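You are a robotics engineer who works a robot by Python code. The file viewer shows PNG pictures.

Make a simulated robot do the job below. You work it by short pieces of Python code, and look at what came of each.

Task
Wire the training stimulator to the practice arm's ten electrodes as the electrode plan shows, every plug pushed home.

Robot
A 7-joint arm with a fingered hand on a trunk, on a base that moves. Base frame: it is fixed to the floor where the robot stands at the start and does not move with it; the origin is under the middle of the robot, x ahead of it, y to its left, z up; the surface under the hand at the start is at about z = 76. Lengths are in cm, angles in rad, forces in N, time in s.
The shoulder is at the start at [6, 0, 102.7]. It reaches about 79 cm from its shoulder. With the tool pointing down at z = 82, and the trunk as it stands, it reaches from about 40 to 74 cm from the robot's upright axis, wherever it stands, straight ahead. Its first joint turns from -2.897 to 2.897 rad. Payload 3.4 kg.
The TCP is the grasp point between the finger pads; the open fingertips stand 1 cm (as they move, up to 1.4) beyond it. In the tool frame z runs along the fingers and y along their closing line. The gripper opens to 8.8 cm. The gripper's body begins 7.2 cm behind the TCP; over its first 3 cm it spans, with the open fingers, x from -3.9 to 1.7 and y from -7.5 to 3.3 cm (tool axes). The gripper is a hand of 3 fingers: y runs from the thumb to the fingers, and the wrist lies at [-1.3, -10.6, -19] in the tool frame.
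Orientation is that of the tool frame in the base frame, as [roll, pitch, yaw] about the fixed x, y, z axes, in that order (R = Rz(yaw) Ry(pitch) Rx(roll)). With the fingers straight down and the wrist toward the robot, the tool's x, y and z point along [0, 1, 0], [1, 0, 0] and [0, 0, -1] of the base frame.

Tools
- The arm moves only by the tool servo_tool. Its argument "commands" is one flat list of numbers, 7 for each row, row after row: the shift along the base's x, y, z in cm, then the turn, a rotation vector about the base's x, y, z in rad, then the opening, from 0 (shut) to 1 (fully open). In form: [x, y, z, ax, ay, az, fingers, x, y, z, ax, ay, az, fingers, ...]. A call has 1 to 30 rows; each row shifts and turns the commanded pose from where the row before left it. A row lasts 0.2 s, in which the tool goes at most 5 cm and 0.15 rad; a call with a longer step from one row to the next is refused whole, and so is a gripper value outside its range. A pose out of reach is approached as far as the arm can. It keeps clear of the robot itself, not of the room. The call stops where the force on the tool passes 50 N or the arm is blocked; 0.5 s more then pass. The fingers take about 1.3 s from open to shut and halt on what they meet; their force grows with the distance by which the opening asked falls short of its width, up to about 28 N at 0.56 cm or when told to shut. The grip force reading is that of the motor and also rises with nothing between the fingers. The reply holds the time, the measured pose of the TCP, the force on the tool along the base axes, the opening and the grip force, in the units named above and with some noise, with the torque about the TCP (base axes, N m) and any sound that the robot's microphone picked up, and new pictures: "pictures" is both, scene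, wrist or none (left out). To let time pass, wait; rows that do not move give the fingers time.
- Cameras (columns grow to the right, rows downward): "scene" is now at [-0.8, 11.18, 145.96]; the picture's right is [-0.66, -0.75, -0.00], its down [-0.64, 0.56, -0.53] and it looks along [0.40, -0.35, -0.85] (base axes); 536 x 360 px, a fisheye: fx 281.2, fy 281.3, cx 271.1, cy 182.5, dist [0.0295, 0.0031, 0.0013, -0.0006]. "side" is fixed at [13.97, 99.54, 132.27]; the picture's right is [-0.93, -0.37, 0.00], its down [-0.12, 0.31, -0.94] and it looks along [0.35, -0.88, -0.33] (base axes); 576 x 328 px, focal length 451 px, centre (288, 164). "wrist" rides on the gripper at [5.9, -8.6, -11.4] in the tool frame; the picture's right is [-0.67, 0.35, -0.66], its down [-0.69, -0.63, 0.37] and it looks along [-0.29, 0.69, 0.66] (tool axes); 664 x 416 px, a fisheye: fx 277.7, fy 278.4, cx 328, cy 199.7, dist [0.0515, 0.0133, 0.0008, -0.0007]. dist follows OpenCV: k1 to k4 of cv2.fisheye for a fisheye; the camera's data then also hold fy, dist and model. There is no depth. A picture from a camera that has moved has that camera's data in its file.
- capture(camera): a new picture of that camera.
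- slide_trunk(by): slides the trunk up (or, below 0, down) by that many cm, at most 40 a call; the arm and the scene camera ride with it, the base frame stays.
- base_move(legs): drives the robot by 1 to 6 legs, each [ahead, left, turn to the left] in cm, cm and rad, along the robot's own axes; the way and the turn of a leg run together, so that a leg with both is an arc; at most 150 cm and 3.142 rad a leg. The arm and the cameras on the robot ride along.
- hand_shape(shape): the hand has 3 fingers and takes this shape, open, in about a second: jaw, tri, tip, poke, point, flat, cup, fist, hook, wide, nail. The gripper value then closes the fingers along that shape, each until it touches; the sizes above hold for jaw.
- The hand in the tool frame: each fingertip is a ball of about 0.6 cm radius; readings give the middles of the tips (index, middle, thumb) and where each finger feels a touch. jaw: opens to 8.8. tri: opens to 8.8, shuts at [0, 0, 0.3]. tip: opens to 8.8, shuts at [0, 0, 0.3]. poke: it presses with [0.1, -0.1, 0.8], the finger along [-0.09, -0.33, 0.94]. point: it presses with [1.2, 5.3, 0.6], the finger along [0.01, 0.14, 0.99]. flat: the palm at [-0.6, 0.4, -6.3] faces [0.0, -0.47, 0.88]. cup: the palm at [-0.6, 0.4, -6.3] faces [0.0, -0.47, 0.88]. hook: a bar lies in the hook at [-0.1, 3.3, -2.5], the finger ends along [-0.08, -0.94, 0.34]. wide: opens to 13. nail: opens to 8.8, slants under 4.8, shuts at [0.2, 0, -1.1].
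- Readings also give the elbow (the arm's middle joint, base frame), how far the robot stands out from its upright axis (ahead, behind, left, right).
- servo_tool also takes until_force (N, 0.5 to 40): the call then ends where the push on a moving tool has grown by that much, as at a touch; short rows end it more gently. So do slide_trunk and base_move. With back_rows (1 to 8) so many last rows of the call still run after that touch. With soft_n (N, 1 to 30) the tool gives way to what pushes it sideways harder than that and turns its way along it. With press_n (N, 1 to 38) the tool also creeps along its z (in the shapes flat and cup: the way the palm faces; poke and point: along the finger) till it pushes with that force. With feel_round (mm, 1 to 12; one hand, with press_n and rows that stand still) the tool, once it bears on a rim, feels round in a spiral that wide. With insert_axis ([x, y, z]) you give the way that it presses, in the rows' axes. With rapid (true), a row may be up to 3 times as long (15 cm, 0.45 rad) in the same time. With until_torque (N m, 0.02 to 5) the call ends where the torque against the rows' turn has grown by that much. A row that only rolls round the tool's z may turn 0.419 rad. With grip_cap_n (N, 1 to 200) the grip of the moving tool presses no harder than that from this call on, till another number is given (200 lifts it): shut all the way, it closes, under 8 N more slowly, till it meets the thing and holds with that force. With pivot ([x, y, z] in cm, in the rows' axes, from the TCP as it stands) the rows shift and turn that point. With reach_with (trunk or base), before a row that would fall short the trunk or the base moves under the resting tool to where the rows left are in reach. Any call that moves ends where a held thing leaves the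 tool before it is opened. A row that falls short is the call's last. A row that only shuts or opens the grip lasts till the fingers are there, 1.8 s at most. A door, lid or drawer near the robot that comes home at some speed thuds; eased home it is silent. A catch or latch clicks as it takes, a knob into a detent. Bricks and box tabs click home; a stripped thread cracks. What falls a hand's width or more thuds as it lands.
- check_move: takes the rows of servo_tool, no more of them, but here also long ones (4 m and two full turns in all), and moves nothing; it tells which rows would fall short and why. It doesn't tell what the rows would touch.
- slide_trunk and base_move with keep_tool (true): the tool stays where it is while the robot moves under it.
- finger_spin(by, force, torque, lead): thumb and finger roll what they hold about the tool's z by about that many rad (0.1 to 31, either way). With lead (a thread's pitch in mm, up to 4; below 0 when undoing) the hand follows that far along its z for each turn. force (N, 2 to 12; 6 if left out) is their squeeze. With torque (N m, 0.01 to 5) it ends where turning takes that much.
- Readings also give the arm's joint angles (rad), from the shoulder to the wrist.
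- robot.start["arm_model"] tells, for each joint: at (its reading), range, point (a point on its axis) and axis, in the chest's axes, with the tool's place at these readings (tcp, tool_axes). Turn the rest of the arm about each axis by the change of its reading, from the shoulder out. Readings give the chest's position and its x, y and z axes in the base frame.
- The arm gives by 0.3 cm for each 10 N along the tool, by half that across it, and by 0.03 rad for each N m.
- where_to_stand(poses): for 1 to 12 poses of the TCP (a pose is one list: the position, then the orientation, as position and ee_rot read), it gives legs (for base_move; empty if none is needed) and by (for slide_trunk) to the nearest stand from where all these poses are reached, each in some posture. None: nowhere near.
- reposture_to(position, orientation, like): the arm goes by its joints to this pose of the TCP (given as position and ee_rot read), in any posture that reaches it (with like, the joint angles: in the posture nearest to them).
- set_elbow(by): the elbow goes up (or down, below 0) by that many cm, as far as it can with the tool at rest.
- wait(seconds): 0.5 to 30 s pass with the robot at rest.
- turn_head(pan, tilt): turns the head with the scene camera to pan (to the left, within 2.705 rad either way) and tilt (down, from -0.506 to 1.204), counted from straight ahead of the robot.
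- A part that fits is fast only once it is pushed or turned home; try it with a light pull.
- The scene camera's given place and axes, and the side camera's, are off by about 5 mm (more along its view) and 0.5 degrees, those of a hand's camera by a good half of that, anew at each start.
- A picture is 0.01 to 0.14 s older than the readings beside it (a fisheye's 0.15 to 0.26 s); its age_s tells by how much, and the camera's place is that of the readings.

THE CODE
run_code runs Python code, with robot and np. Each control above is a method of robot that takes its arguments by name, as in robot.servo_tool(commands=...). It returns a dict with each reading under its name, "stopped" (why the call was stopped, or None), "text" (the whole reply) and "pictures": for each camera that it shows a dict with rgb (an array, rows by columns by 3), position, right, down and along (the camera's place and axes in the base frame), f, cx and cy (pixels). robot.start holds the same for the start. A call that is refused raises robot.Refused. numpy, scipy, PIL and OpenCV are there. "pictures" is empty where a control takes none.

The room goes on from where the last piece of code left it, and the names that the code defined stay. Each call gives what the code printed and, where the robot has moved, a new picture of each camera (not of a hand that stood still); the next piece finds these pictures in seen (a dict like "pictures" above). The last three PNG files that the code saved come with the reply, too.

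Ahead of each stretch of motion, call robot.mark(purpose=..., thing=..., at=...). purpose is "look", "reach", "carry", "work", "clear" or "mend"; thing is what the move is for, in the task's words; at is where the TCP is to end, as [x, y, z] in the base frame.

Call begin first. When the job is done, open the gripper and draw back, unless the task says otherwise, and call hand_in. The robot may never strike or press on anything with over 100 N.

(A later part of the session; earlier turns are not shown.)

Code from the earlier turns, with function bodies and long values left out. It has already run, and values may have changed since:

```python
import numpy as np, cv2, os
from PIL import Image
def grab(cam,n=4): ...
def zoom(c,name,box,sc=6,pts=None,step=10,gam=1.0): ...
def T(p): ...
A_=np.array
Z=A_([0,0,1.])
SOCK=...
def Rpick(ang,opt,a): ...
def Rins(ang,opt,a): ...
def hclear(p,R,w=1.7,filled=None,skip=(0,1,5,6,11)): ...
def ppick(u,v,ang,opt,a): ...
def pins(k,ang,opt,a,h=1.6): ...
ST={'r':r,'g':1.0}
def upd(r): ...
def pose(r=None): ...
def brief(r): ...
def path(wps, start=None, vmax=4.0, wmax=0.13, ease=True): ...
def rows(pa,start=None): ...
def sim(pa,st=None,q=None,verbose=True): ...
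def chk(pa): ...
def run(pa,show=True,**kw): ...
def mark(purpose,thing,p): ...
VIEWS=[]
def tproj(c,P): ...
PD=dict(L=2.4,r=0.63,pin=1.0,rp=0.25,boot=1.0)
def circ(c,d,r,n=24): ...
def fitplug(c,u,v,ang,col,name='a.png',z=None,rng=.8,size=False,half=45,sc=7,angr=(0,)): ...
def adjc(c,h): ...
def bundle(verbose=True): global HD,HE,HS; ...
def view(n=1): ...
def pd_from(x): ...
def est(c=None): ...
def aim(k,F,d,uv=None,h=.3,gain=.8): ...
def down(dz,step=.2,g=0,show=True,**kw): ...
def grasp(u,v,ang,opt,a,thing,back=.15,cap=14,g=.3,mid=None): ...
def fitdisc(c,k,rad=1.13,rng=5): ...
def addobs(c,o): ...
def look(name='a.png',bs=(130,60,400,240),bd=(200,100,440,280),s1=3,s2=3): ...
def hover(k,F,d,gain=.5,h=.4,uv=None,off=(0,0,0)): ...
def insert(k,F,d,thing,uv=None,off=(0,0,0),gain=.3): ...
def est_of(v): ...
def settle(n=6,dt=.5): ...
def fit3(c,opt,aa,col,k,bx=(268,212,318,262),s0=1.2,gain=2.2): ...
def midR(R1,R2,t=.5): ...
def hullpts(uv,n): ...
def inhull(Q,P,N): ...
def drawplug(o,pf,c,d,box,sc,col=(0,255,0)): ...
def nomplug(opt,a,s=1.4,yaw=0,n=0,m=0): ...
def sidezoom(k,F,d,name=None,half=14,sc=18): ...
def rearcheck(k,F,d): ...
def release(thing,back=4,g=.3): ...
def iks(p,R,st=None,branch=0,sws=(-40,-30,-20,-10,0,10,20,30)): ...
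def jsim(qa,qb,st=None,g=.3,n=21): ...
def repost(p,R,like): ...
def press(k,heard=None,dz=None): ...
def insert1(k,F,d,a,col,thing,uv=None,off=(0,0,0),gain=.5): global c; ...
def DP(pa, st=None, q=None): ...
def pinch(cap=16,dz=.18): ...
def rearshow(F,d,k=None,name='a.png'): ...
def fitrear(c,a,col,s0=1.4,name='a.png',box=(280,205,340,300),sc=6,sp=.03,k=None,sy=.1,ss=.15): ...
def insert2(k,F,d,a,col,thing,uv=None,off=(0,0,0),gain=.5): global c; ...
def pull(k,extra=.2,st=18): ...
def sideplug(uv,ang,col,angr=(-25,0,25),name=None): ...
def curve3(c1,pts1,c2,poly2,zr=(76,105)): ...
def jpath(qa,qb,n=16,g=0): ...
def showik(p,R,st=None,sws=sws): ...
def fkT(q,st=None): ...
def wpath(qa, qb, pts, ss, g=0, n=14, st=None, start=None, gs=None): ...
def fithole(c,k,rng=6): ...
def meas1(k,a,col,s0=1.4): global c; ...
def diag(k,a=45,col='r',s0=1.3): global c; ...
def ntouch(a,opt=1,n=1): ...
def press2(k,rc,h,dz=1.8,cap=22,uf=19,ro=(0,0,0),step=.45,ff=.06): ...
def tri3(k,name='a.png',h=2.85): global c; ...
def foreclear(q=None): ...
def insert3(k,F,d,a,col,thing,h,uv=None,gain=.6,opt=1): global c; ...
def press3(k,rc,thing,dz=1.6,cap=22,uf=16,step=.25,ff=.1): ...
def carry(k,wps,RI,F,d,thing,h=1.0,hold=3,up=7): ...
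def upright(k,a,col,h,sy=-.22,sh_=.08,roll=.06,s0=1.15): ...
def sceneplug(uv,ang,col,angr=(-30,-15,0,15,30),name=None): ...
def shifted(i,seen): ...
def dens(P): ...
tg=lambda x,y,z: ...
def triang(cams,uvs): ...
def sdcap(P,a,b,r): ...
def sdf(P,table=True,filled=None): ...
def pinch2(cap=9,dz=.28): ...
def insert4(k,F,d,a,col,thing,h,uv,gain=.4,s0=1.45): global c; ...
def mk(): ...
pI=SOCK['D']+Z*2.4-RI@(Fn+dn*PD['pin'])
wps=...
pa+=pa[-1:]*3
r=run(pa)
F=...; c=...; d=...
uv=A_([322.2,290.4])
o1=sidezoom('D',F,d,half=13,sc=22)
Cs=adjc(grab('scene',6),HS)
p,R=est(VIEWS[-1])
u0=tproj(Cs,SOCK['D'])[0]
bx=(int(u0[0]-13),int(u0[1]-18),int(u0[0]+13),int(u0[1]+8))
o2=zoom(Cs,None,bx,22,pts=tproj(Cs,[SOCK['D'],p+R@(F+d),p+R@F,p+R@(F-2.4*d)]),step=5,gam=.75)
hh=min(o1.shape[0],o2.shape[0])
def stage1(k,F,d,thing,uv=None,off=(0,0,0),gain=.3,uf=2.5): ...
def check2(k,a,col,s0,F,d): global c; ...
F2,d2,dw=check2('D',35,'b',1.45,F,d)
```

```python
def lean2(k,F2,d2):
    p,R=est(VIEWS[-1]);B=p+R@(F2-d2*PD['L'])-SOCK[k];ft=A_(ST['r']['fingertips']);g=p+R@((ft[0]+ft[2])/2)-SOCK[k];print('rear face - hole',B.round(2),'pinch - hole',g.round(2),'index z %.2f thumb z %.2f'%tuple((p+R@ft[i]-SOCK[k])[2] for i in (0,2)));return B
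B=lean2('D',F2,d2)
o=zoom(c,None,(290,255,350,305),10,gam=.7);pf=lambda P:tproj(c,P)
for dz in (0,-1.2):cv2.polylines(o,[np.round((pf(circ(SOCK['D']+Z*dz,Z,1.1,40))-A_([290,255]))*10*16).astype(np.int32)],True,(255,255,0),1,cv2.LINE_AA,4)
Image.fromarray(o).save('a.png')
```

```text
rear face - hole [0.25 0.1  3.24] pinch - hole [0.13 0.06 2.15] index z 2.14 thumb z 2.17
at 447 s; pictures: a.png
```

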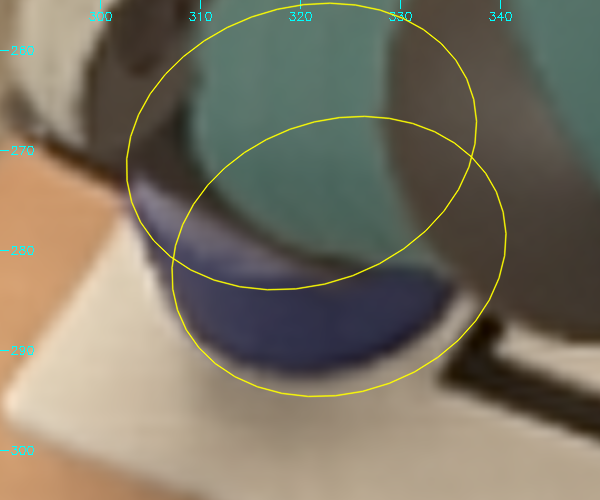

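```python
ok=press3('D',A_([-.11,.03,0]),'black plug into electrode D',dz=1.7,ff=.1,uf=17);brief(ST['r'])
F2,d2,dw=check2('D',35,'b',1.3,F,d);lean2('D',F2,d2)
```

```text
press depth 1.24 F [ 0.4 -4.3 14.7] heard snap gf 21.7  [[0.1, 1.02, 0.48], [0.22, -0.78, 0.1]]
pull n=2 depth 0.89 F [-0.1 -3.5 -4.9] mean [0.47, -3.62, -3.74] None
HOLDS
t 451.1 stop: None | p [46.68 -8.83 87.  ] F [-0.1 -3.5 -4.9] Tq [-0.02 -0.01 -0.05] w 0.33 gf 21.8 q [-1.65  1.82 -1.73  1.12  0.78  1.36  2.61]
    {'mean force': [0.47, -3.62, -3.74], 'fingertips': [[0.02, 1.08, 0.41], [-0.68, -0.23, -5.04], [-0.05, -0.8, 0.16]], 'touch': [[0.02, 0.77, 0.4], None, [-0.14, -0.51, 0.14]], "joints allow a turn about the tool's z of": [0.698, -0.698]}
rear pitch 35.1 yaw 1.6 s 1.43 n 0.10 m -0.02 tip [-1.9   0.19  1.73] score/yaw [(35, 2), (35, 2), (35, 1), (35, 1), (35, 1), (21, -1)]
dir [ 0.015 -0.029 -0.999] change 1.7 tip-socket [ 0.01  0.09 -0.84]
rear face - hole [-0.04  0.19  2.51] pinch - hole [-0.12  0.13  1.54] index z 1.50 thumb z 1.58
at 451 s; pictures: scene, wrist, side, a.png
```

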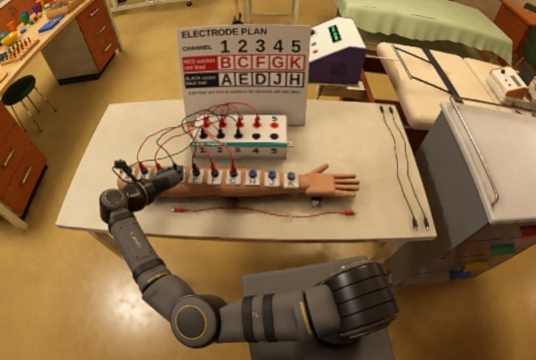

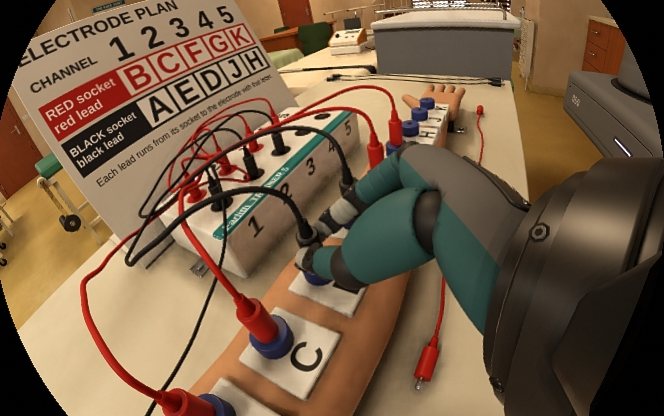

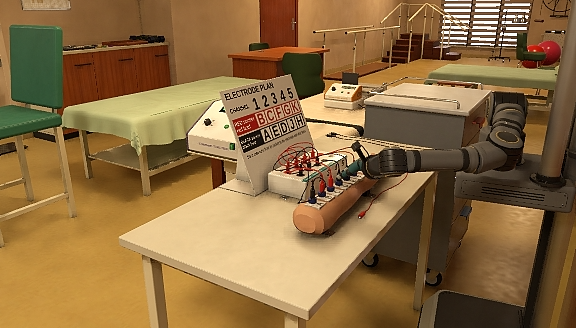

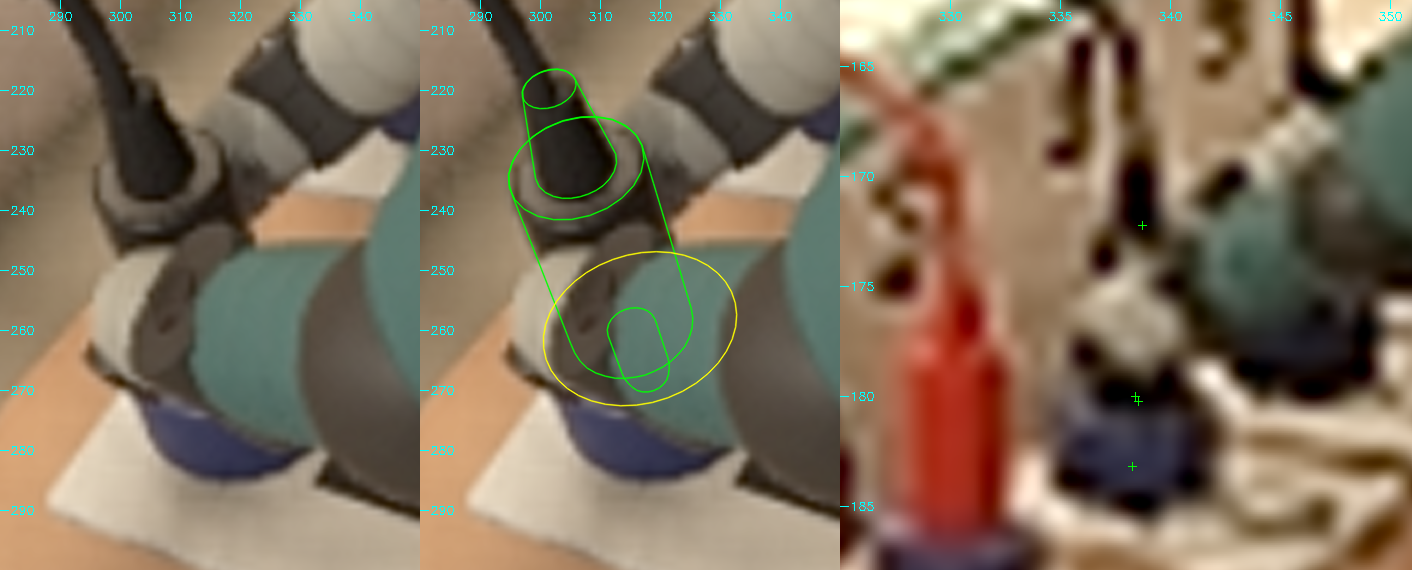

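```python
pl=sceneplug((413,226),185,'b',angr=(-10,0,10),name='a.png');a=42;pP,RP=ppick(*pl,-1,a);pH=pP+Z*5;showik(pP,RP,sws=(-90,-60,-30,0,30));print(hclear(pP,RP))
p,R=pose()
def mk():
    wps=[(p-R[:,2]*4+Z*1.0,R,.3),(p-R[:,2]*6+Z*7+A_([0,-3,0]),midR(R,RP,.1),.3),(A_([40,-45,99.]),midR(R,RP,.6),.3),(pH+Z*6+A_([0,3,0]),RP,.3),(pH,RP,.3)]
    pa=path(wps);return pa+pa[-1:]*3
pa=mk();q=sim(pa);t=chk(pa);print(DP(pa))
for h in (-15,0,15,30):
    pI,RI=pins('b4',h,-1,a);print('b4',h,hclear(pI,RI));showik(pI,RI,sws=(-90,-60,-30,0,30))
```

```text
plug [ 35.88 -77.29] ang 179.6 [] score 0.60
  b 0 sw -90 [-0.35  1.72 -1.36  1.72  0.81  1.06  0.43] m 0.34
  b 0 sw -60 [-0.2   1.32 -1.04  1.72  0.21  0.88  0.82] m 0.74
  b 0 sw -30 [ 0.11  1.01 -0.61  1.72 -0.46  0.92  1.28] m 0.84
  b 0 sw 0 [ 0.62  0.87  0.    1.72 -1.    1.17  1.59] m 0.84
  b 0 sw 30 [ 1.12  1.01  0.61  1.72 -1.41  1.51  1.73] m 0.50
  b 1 sw -90 [-0.35  1.72 -1.36  1.72 -2.33 -1.06 -2.71] m 0.29
  b 1 sw -30 [ 0.11  1.01 -0.61  1.72  2.68 -0.92 -1.86] m 0.18
  b 1 sw 0 [ 0.62  0.87  0.    1.72  2.14 -1.17 -1.55] m 0.72
  b 1 sw 30 [ 1.12  1.01  0.61  1.72  1.73 -1.51 -1.42] m 0.50
(np.float64(1.8), 7)
  n=25 margin 0.31 dq 0.26 hand 1.8 (row 0) forearm 13.1 wristR 31 sw -100..-30 qend [-0.14  1.05 -0.96  1.78 -0.12  0.92  0.96]
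  check: every row is in reach
(np.float64(0.46), array([-0.36,  1.56, -1.4 ,  1.78,  0.66,  1.05,  0.41]))
b4 -15 (np.float64(2.0), 10)
  b 0 sw -90 [-1.15  1.67 -1.5   1.12  0.62  1.23  2.56] m 0.38
  b 0 sw -60 [-1.06  1.39 -1.06  1.12  0.07  1.15  2.82] m 0.18
  b 1 sw -90 [-1.15  1.67 -1.5   1.12 -2.52 -1.23 -0.58] m 0.34
  b 1 sw -30 [-0.85  1.17 -0.57  1.12  2.64 -1.2  -0.06] m 0.22
  b 1 sw 0 [-0.53  1.08  0.    1.12  2.13 -1.38  0.14] m 0.63
  b 1 sw 30 [-0.21  1.17  0.57  1.12  1.66 -1.62  0.22] m 0.39
b4 0 (np.float64(2.0), 10)
  b 0 sw -90 [-1.32  1.67 -1.47  1.46  0.73  0.88  2.29] m 0.39
  b 0 sw -60 [-1.21  1.31 -1.09  1.46  0.04  0.76  2.69] m 0.31
  b 1 sw -90 [-1.32  1.67 -1.47  1.46 -2.41 -0.88 -0.85] m 0.39
  b 1 sw -30 [-0.95  1.03 -0.62  1.46  2.47 -0.86 -0.04] m 0.39
  b 1 sw 0 [-0.52  0.91  0.    1.46  1.93 -1.12  0.19] m 0.89
  b 1 sw 30 [-0.08  1.03  0.62  1.46  1.5  -1.43  0.24] m 0.57
b4 15 (np.float64(1.3), 15)
  b 0 sw -90 [-1.42  1.66 -1.45  1.7   1.04  0.59  1.85] m 0.40
  b 0 sw -60 [-1.3   1.26 -1.12  1.7   0.06  0.39  2.51] m 0.49
  b 0 sw 0 [-0.47  0.79  0.    1.7  -1.49  0.9  -2.87] m 0.13
  b 1 sw -90 [-1.42  1.66 -1.45  1.7  -2.1  -0.59 -1.29] m 0.40
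  b 1 sw -30 [-1.    0.93 -0.67  1.7   2.17 -0.56  0.09] m 0.69
  b 1 sw 0 [-0.47  0.79  0.    1.7   1.65 -0.9   0.27] m 0.86
  b 1 sw 30 [ 0.06  0.93  0.67  1.7   1.29 -1.25  0.23] m 0.75
b4 30 (np.float64(2.0), 10)
  b 0 sw -90 [-1.44  1.66 -1.43  1.88  1.72  0.45  1.04] m 0.40
  b 0 sw -60 [-1.31  1.22 -1.14  1.88  1.23  0.07  1.19] m 0.69
  b 0 sw -30 [-1.    0.86 -0.71  1.88 -1.65  0.33 -2.57] m 0.43
  b 0 sw 0 [-0.39  0.7   0.    1.88 -1.87  0.71 -2.72] m 0.28
  b 1 sw -90 [-1.44  1.66 -1.43  1.88 -1.42 -0.45 -2.1 ] m 0.40
  b 1 sw -60 [-1.31  1.22 -1.14  1.88 -1.92 -0.07 -1.96] m 0.69
  b 1 sw -30 [-1.    0.86 -0.71  1.88  1.49 -0.33  0.57] m 0.69
  b 1 sw 0 [-0.39  0.7   0.    1.88  1.27 -0.71  0.42] m 0.69
  b 1 sw 30 [ 0.22  0.86  0.71  1.88  1.04 -1.06  0.22] m 0.69
at 451 s; pictures: scene, wrist, side, a.png
```

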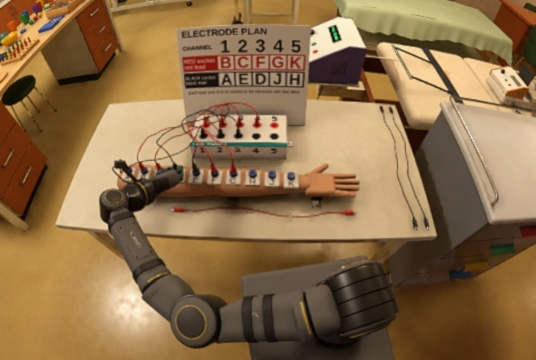

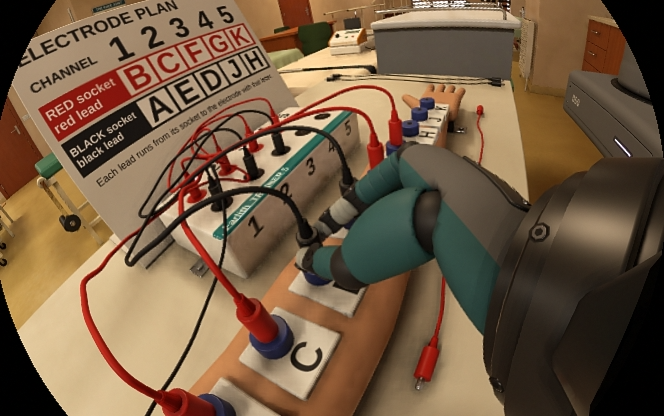

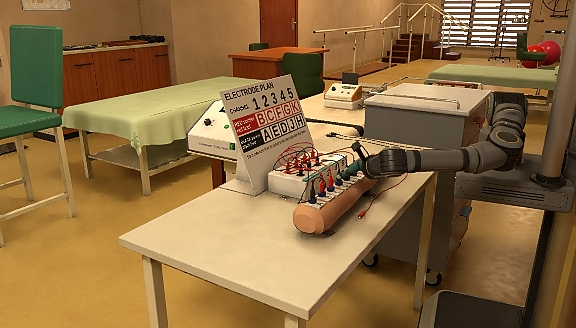

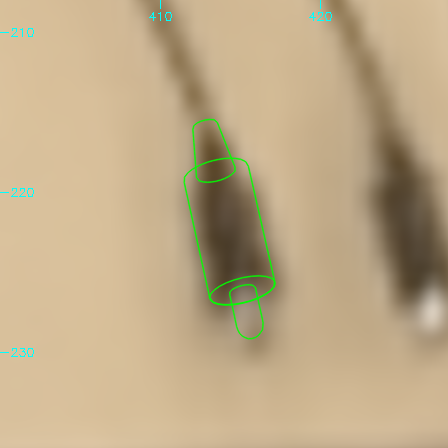

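```python
release('black plug in electrode D');pa=mk()
mark('reach','black lead for channel 4',pP);r=run(pa)
c=view(2);pl=fitplug(c,*pl,'b',angr=(-5,0,5));print(foreclear(),T(r['elbow']).round(1));sim(path([(pP,RP,.3)]))
```

```text
released w 2.67 None None
t 459.1 stop: None | p [ 36.13 -77.2   82.1 ] F [-0.3 -0.8 -0.2] Tq [0.01 0.   0.  ] w 2.67 gf 0.2 q [-0.24  1.21 -1.13  1.77  0.17  0.94  0.75]
    {'mean force': [-0.11, -0.47, -0.17], 'fingertips': [[0.02, 1.91, 0.34], [-0.85, -0.3, -4.04], [0.02, -2.03, 0.21]], "joints allow a turn about the tool's z of": [1.396, -3.142]}
plug [ 35.67 -76.98] ang 179.8 [] score 0.24
13.5 [ 34.7 -41.9 110.5]
  n=2 margin 0.76 dq 0.06 hand 1.8 (row 1) forearm 8.6 wristR 41 sw -58..-58 qend [-0.19  1.3  -1.02  1.73  0.17  0.87  0.85]
at 459 s; pictures: scene, wrist, side, a.png
```

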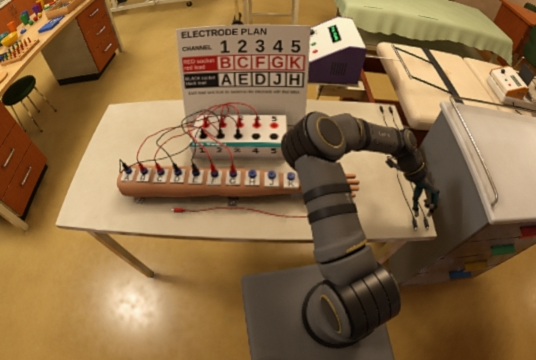

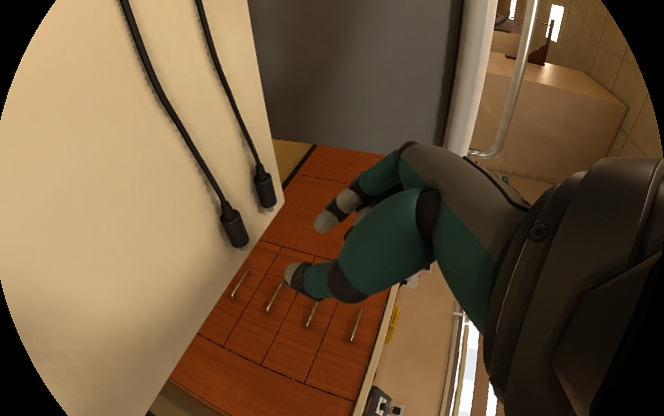

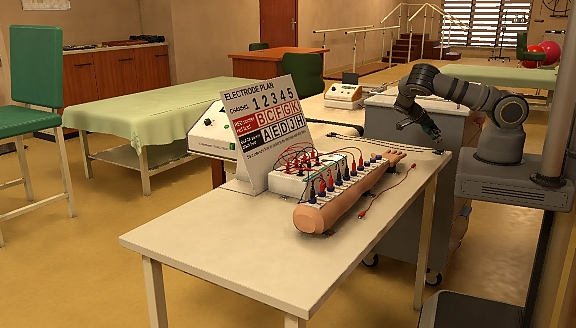

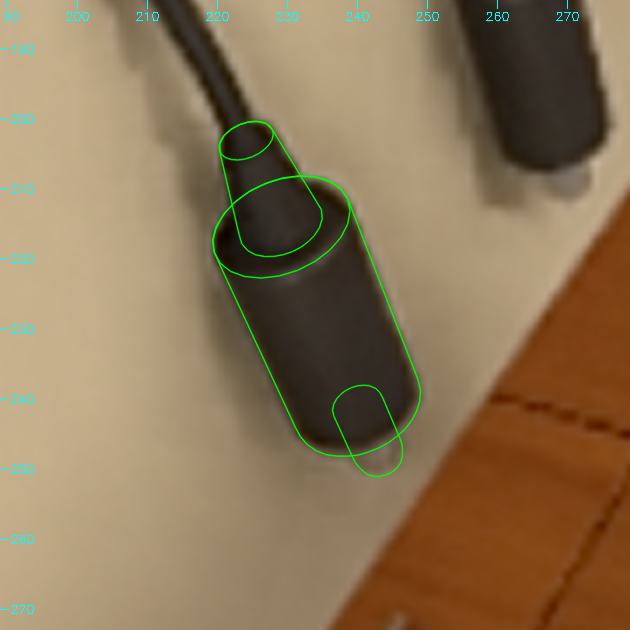

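```python
import inspect
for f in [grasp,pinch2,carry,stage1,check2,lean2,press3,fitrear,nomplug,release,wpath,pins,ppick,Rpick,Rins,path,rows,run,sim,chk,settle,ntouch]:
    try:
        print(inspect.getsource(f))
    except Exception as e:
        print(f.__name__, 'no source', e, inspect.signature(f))
print(pl); brief()
```

```text
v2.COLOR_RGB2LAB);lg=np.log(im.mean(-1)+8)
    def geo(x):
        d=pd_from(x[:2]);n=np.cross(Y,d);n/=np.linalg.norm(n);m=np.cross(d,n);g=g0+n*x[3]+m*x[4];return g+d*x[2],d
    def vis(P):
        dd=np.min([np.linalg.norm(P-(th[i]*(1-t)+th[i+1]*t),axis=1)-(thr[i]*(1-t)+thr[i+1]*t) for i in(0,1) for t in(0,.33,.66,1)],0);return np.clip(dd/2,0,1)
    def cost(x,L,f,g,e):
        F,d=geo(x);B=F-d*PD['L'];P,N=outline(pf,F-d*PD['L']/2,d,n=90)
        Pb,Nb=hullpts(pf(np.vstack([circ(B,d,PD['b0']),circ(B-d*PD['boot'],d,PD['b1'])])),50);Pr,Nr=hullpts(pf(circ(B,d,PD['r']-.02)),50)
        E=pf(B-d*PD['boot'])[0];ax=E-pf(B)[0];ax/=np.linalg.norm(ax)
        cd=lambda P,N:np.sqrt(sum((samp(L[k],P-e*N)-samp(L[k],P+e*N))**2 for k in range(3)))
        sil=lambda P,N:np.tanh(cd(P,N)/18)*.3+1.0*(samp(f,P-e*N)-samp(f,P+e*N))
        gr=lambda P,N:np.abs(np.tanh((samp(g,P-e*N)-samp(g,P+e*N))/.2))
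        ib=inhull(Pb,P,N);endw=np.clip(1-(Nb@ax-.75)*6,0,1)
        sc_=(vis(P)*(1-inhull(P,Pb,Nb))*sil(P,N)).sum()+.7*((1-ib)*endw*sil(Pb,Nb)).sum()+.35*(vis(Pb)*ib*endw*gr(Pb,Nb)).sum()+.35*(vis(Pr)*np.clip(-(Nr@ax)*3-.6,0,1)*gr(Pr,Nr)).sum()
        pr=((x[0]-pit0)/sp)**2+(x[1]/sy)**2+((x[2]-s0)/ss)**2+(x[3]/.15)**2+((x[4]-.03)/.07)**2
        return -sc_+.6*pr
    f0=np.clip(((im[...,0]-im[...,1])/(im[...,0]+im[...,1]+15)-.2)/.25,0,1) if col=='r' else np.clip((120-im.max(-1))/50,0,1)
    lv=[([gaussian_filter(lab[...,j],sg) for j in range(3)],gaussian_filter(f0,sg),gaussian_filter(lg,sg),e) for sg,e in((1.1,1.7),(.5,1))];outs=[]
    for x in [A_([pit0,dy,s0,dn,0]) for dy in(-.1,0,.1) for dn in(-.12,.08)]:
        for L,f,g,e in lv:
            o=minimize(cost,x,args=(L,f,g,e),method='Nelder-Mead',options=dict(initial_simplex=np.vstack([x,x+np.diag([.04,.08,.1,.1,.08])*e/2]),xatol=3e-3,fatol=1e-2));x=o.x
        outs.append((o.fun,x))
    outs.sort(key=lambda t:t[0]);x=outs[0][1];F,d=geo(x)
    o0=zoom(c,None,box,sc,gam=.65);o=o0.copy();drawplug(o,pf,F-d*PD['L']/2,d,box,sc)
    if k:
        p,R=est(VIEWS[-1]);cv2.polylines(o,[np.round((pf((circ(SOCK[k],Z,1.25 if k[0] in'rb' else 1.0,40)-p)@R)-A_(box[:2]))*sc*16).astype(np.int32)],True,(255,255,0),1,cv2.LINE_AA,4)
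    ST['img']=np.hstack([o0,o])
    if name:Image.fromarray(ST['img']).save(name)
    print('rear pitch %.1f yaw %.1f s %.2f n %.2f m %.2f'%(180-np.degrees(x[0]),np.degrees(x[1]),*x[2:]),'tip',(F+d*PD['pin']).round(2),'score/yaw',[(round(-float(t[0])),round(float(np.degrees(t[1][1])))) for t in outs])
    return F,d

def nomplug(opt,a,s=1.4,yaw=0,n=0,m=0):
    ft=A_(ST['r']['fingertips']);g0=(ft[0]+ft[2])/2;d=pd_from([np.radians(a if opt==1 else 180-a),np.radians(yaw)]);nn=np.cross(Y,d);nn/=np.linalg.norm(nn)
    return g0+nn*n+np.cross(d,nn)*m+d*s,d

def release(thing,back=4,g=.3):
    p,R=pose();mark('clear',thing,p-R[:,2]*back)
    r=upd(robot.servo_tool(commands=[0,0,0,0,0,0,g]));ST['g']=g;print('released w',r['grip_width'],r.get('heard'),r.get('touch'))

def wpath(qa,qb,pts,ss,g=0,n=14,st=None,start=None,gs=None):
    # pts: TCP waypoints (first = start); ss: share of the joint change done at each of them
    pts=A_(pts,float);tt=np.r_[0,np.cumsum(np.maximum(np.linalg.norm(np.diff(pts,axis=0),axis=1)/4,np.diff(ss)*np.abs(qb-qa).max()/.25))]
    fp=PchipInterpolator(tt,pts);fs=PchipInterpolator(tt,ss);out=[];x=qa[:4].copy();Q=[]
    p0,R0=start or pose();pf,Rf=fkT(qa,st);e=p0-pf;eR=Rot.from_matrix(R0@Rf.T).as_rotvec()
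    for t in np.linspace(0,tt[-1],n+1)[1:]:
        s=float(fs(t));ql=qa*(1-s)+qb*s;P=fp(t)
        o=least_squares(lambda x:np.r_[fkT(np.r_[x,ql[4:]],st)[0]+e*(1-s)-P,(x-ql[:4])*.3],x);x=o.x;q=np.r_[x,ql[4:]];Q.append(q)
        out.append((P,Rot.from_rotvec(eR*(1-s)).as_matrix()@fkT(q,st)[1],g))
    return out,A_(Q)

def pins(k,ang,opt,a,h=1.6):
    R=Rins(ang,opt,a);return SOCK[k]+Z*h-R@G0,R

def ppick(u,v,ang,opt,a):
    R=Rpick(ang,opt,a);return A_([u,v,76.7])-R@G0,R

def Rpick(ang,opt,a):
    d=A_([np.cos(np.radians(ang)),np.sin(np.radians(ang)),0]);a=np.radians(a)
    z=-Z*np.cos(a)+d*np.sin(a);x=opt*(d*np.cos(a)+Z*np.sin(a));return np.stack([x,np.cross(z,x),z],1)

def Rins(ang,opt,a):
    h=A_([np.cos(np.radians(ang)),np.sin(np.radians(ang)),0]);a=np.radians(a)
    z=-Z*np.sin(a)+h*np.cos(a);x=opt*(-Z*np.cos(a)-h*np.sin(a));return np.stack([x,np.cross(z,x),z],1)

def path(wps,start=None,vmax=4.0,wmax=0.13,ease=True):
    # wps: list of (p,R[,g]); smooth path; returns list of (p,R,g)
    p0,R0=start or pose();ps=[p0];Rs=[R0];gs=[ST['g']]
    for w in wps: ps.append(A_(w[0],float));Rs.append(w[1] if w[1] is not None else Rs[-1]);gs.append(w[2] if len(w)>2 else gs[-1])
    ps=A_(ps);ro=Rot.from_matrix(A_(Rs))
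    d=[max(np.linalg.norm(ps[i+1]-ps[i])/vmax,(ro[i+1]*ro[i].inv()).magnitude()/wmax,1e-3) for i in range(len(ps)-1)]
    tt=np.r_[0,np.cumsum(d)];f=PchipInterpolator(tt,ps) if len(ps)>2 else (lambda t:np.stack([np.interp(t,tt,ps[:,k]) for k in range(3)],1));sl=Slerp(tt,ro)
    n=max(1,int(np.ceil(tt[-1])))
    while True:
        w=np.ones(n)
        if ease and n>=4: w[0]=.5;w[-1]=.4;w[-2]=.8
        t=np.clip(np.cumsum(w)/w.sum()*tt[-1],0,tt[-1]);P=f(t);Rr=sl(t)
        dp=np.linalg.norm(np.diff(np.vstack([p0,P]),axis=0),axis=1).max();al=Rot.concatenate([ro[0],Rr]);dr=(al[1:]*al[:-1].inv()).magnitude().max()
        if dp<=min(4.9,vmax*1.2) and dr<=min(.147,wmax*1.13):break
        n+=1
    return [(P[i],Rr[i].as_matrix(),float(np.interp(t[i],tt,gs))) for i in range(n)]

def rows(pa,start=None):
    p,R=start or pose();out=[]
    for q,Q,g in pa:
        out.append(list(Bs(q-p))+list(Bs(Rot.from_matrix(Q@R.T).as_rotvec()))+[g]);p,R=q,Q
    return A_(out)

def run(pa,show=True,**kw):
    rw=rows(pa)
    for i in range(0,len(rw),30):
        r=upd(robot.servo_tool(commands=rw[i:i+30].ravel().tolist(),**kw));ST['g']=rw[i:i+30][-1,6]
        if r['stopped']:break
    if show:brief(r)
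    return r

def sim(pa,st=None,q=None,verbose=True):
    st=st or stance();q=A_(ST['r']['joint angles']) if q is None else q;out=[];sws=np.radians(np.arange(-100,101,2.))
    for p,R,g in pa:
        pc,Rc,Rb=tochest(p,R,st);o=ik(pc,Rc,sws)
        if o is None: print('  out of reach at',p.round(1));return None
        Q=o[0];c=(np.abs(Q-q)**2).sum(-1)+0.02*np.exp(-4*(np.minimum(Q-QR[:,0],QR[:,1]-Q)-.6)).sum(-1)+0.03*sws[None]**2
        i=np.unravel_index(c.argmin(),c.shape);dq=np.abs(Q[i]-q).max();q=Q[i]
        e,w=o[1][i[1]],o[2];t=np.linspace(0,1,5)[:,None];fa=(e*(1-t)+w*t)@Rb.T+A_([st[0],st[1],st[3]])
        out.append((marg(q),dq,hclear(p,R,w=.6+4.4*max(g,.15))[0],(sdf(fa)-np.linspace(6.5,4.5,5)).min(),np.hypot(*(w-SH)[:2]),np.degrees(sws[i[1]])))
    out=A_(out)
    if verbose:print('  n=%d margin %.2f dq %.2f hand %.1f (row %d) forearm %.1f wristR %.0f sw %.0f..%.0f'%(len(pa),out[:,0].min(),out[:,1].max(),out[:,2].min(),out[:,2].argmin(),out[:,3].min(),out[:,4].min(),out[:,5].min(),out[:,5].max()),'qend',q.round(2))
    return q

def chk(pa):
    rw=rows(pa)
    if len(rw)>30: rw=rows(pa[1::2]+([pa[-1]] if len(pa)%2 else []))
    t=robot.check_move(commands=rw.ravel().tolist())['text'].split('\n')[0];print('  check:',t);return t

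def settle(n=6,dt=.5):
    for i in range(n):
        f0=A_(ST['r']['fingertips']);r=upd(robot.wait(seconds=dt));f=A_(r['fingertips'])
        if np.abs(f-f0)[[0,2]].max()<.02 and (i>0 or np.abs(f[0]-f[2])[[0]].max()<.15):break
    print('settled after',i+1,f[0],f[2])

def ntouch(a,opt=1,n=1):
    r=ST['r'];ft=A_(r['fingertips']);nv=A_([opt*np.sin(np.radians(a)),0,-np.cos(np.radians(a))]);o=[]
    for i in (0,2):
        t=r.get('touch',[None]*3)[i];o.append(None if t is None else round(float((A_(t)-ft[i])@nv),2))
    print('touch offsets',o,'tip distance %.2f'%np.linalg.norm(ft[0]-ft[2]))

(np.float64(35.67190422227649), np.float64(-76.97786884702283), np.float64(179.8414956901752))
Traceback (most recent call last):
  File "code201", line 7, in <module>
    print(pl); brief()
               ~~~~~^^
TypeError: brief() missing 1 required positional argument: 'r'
at 459 s; pictures: none, as the robot has not moved
```

```python
look('l.png')
```

```text
at 459 s; pictures: l.png
```

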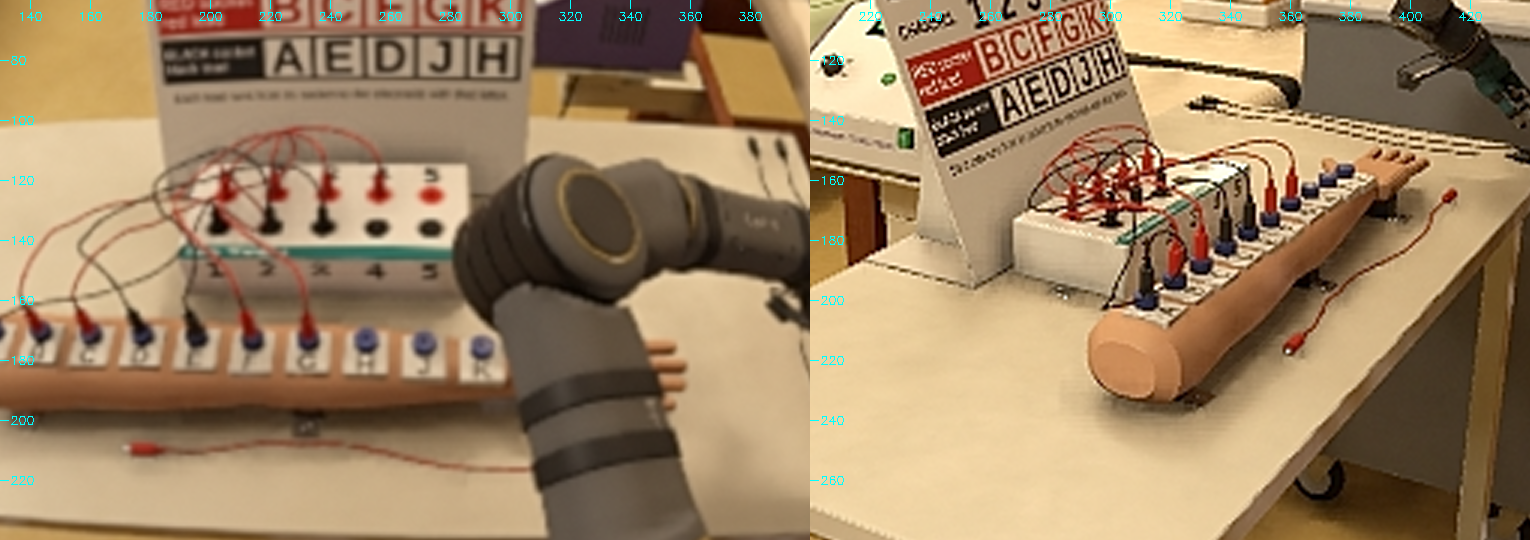

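```python
r=grasp(*pl,-1,42,'black lead for channel 4',back=.3);brief(r)
r=pinch2();ntouch(42,-1)
c=view(3);F,d=fitrear(c,42,'b',s0=1.5,name='a.png',box=(275,200,360,310))
```

```text
t 462.1 stop: stopped in row 5: the force on the tool changed by as much as was asked; the commanded pose now lies on the row's line, as far along as the tool got | p [ 36.21 -76.91  76.91] F [-0.5  0.   1.3] Tq [-0.01  0.02 -0.01] w 2.67 gf 0.1 q [-0.21  1.32 -1.04  1.73  0.21  0.88  0.83]
    {'fingertips': [[0.02, 1.91, 0.34], [-0.85, -0.3, -4.04], [0.02, -2.03, 0.21]], 'touch': [[0.24, 2.14, 1.04], None, [0.32, -2.32, 1.0]], "joints allow a turn about the tool's z of": [1.396, -3.142], 'stopped in row 5': "the force on the tool changed by as much as was asked; the commanded pose now lies on the row's line, as far along as the tool got"}
t 462.1 stop: stopped in row 5: the force on the tool changed by as much as was asked; the commanded pose now lies on the row's line, as far along as the tool got | p [ 36.21 -76.91  76.91] F [-0.5  0.   1.3] Tq [-0.01  0.02 -0.01] w 2.67 gf 0.1 q [-0.21  1.32 -1.04  1.73  0.21  0.88  0.83]
    {'fingertips': [[0.02, 1.91, 0.34], [-0.85, -0.3, -4.04], [0.02, -2.03, 0.21]], 'touch': [[0.24, 2.14, 1.04], None, [0.32, -2.32, 1.0]], "joints allow a turn about the tool's z of": [1.396, -3.142], 'stopped in row 5': "the force on the tool changed by as much as was asked; the commanded pose now lies on the row's line, as far along as the tool got"}
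t 463.9 stop: None | p [ 36.23 -76.92  76.93] F [-0.9 -0.9  3.3] Tq [-0.04  0.01  0.03] w 0.71 gf 8.8 q [-0.21  1.32 -1.04  1.73  0.21  0.88  0.83]
    {'mean force': [-0.11, -1.07, 3.88], 'fingertips': [[0.01, 0.9, 0.36], [-0.82, -0.29, -4.32], [0.02, -1.13, 0.19]], 'touch': [[0.14, 0.77, 0.51], None, [-0.05, -0.75, 0.22]], "joints allow a turn about the tool's z of": [1.396, -3.142]}
touch offsets [-0.2, 0.02] tip distance 2.04
rear pitch 42.1 yaw 1.8 s 1.48 n -0.01 m 0.03 tip [-1.79 -0.    1.89] score/yaw [(14, 2), (14, 2), (14, 2), (14, 1), (14, 2), (14, -1)]
at 464 s; pictures: scene, wrist, side, a.png
```

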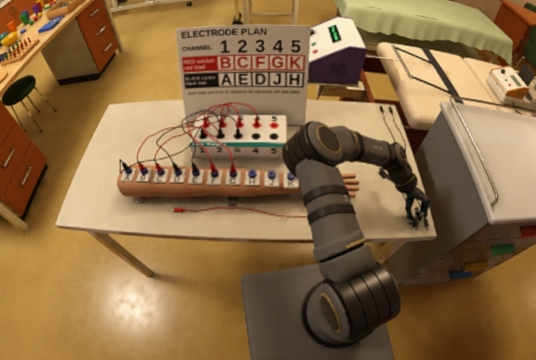

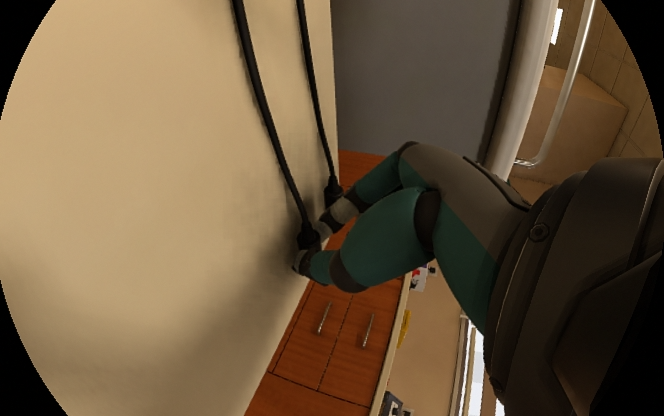

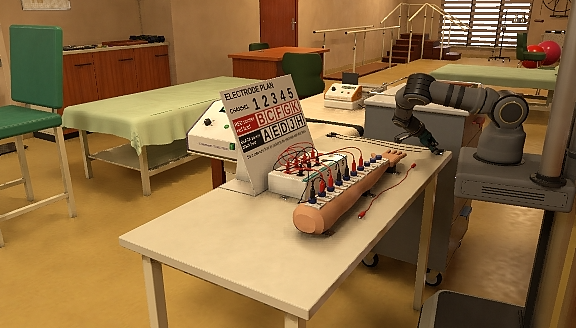

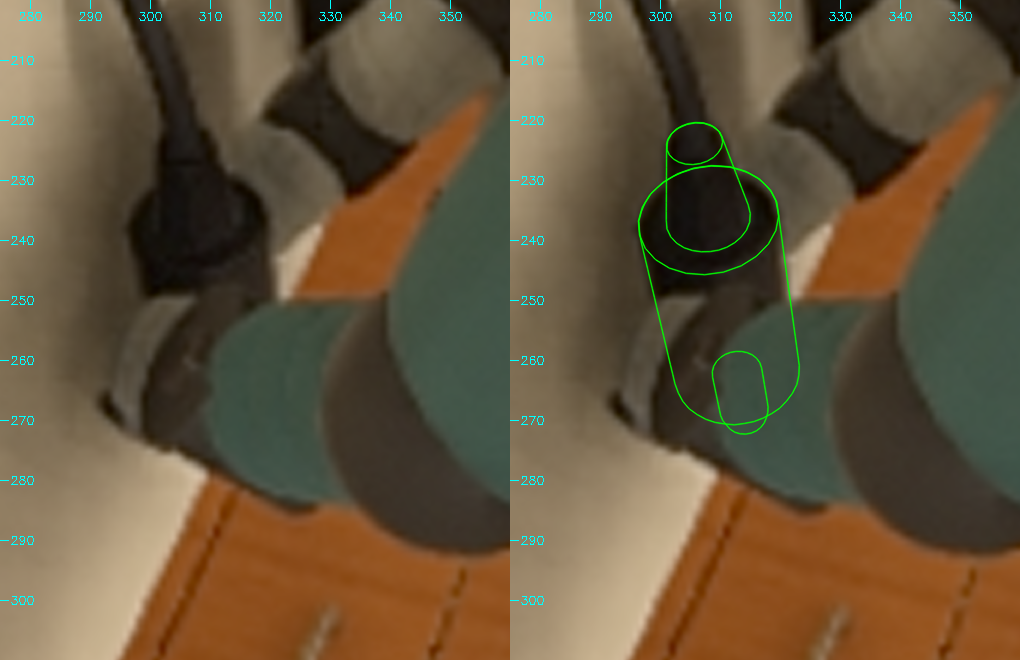

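```python
p,R=pose();k='b4';a=42;Fh,dh=F.copy(),d.copy()
for h in (15,30,40):
    RI=Rins(h,-1,a);pI=SOCK[k]+Z*2.4-RI@(Fh+dh*PD['pin'])
    wps=[(p+Z*4+A_([.3,.3,0]),midR(R,RI,.04),0),(A_([40.5,-71,98]),midR(R,RI,.4),0),(A_([49,-55,107]),midR(R,RI,.75),0),(A_([58.5,-37,102]),midR(R,RI,.97),0),(pI+Z*5,RI,0),(pI,RI,0)]
    pa=path(wps);pa+=pa[-1:]*3;print(h);sim(pa);chk(pa);print(hclear(pI-Z*3.4,RI))
```

```text
15
  n=24 margin 0.43 dq 0.19 hand 4.0 (row 0) forearm 6.0 wristR 27 sw -80..-40 qend [-1.41  1.48 -1.4   1.72  0.79  0.53  1.94]
  check: every row is in reach
(np.float64(1.1), 15)
30
  n=24 margin 0.35 dq 0.20 hand 3.9 (row 0) forearm 6.8 wristR 26 sw -64..-36 qend [-1.36  1.2  -1.23  1.89  1.14  0.14  1.24]
  check: every row is in reach
(np.float64(1.8), 10)
40
  n=24 margin 0.32 dq 0.31 hand 3.9 (row 0) forearm 8.2 wristR 26 sw -58..-24 qend [-0.92  0.7  -0.68  1.97  0.92 -0.3   0.88]
  check: every row is in reach
(np.float64(1.8), 10)
at 464 s; pictures: scene, wrist, side
```

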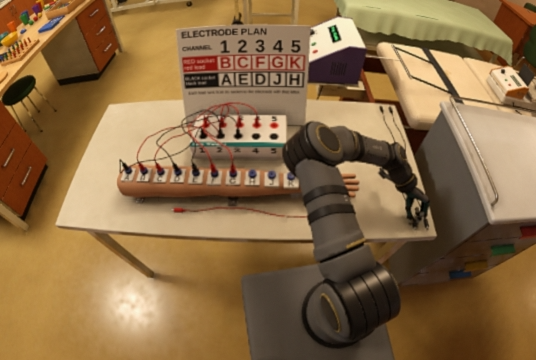

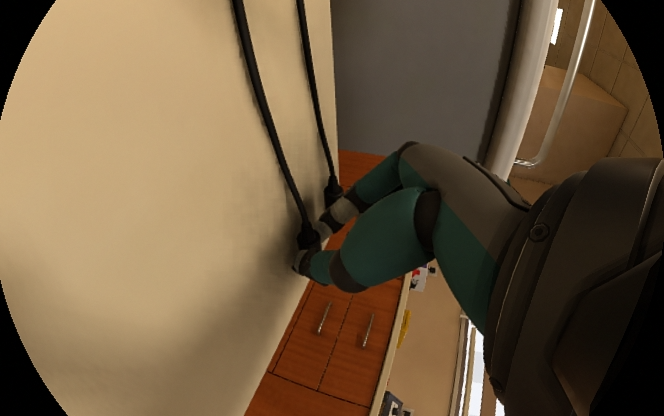

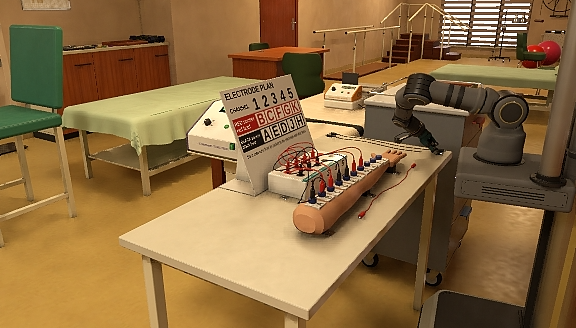

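```python
h=25;RI=Rins(h,-1,a);pI=SOCK[k]+Z*2.4-RI@(Fh+dh*PD['pin']);thing='black lead for channel 4'
wps=[(p+Z*4+A_([.3,.3,0]),midR(R,RI,.04),0),(A_([40.5,-71,98]),midR(R,RI,.4),0),(A_([49,-55,107]),midR(R,RI,.75),0),(A_([58.5,-37,102]),midR(R,RI,.97),0),(pI+Z*5,RI,0),(pI,RI,0)]
pa=path(wps,vmax=3.4);pa+=pa[-1:]*3;sim(pa);t=chk(pa);print(len(pa))
if t.startswith('every'):
    mark('carry',thing,pI-Z*3.4);r=run(pa)
    if not r['stopped']:
        settle();c=view(3);F,d=fitrear(c,a,'b',s0=1.48,name='a.png',box=(275,200,360,310),k=k);ntouch(a,-1)
```

```text
n=27 margin 0.36 dq 0.17 hand 3.7 (row 0) forearm 6.4 wristR 26 sw -66..-36 qend [-1.38  1.27 -1.27  1.84  0.77  0.24  1.71]
  check: every row is in reach
27
t 469.4 stop: None | p [ 62.06 -29.99  87.45] F [ 0.2 -0.5  0.3] Tq [ 0.05 -0.    0.03] w 0.92 gf 4.1 q [-1.41  1.37 -1.34  1.84  1.05  0.31  1.51]
    {'mean force': [-0.08, -0.16, -0.72], 'fingertips': [[0.08, 0.9, 0.32], [-0.74, -0.19, -4.66], [0.08, -1.2, 0.21]], 'touch': [[0.16, 0.51, 0.31], None, [0.02, -0.72, 0.21]], "joints allow a turn about the tool's z of": [2.967, -5.236]}
settled after 1 [0.08 0.9  0.32] [ 0.08 -1.2   0.21]
rear pitch 39.4 yaw 0.8 s 1.55 n 0.06 m 0.05 tip [-1.81 -0.06  1.9 ] score/yaw [(42, 1), (42, 1), (42, 1), (42, 1), (42, 1), (42, 2)]
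touch offsets [0.02, 0.05] tip distance 2.10
at 470 s; pictures: scene, wrist, side, a.png
```

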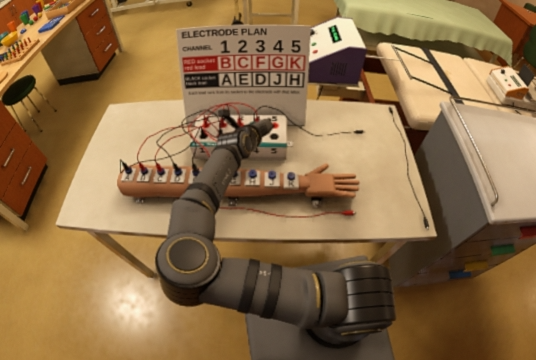

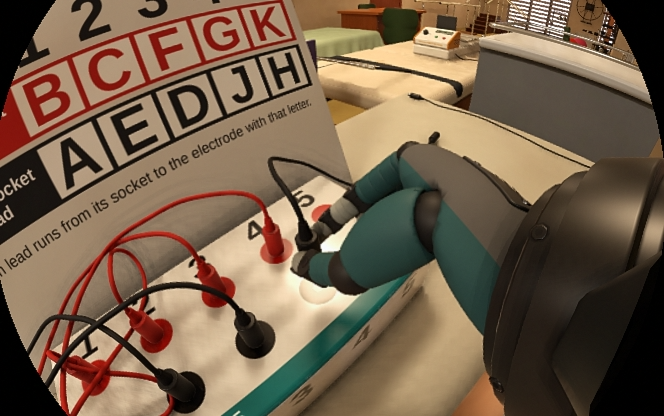

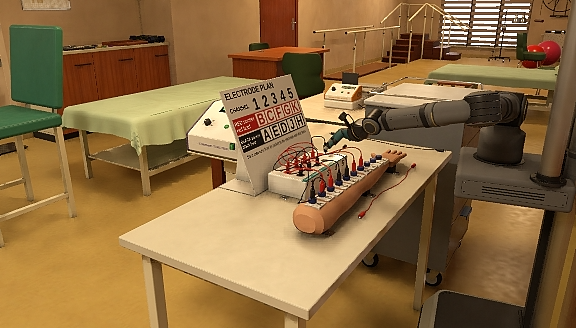

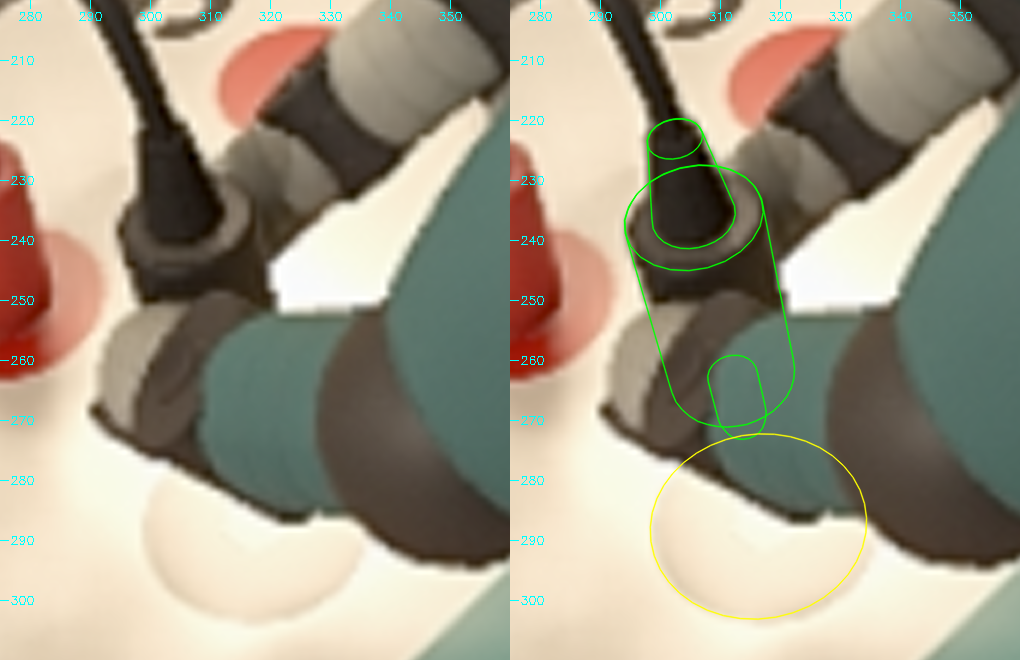

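```python
p,R=est(VIEWS[-1]);print('pred',tproj(c,SOCK[k]))
box=(290,265,345,312)
im=c['rgb'].astype(float)[box[1]:box[3],box[0]:box[2]]
g=np.clip((im[...,2]-185)/(245-185),0,1)*255
o=cv2.resize(g.astype(np.uint8),None,fx=14,fy=14,interpolation=cv2.INTER_CUBIC);o=np.dstack([o]*3)
cv2.polylines(o,[np.round((tproj(c,circ(SOCK[k],Z,1.25,60))-A_(box[:2])+.5)*14*16).astype(np.int32)],True,(255,0,0),1,cv2.LINE_AA,4)
Image.fromarray(o).save('a.png');_=sidezoom(k,F,d,'b.png',half=16,sc=18)
_=aim(k,F,d)
```

```text
pred [[316.297 285.792]]
tip-socket [-0.2   0.1   2.24] lean deg 3.0
at 470 s; pictures: a.png, b.png
```

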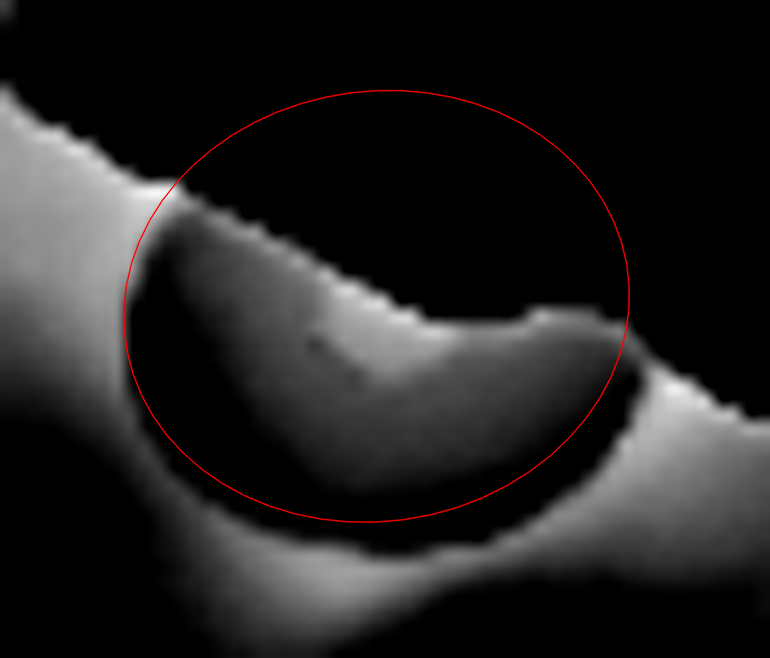

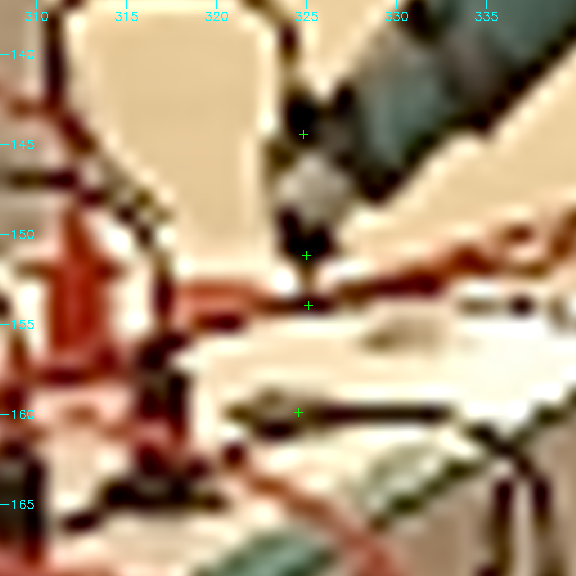

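```python
uv=A_([317.2,287.5]);dep=stage1(k,F,d,thing,uv=uv,gain=.5,uf=3)
F2,d2,dw=check2(k,a,'b',1.5,F,d);B=lean2(k,F2,d2)
```

```text
sock px pred [316.3 287.1] seen [317.2 287.5] shift [-0.06 -0.03 -0.02]
tip-socket [-0.14  0.13  2.26] lean deg 3.0
stage1 depth 0.36 F [ 0.3 -0.9  1.3] None stopped xy err [-0.02 -0.01] tip shift [[-0.02, -0.11, 0.0], [-0.03, 0.11, -0.03]]
rear pitch 40.1 yaw -2.6 s 1.42 n 0.05 m 0.08 tip [-1.73 -0.18  1.81] score/yaw [(49, -3), (49, -2), (49, -2), (49, -1), (49, -1), (49, -1)]
dir [-0.028  0.041 -0.999] change 3.5 tip-socket [-0.09  0.05 -0.25]
rear face - hole [ 0.   -0.09  3.1 ] pinch - hole [-0.1  -0.    2.12] index z 2.08 thumb z 2.17
at 473 s; pictures: scene, wrist, side, a.png
```

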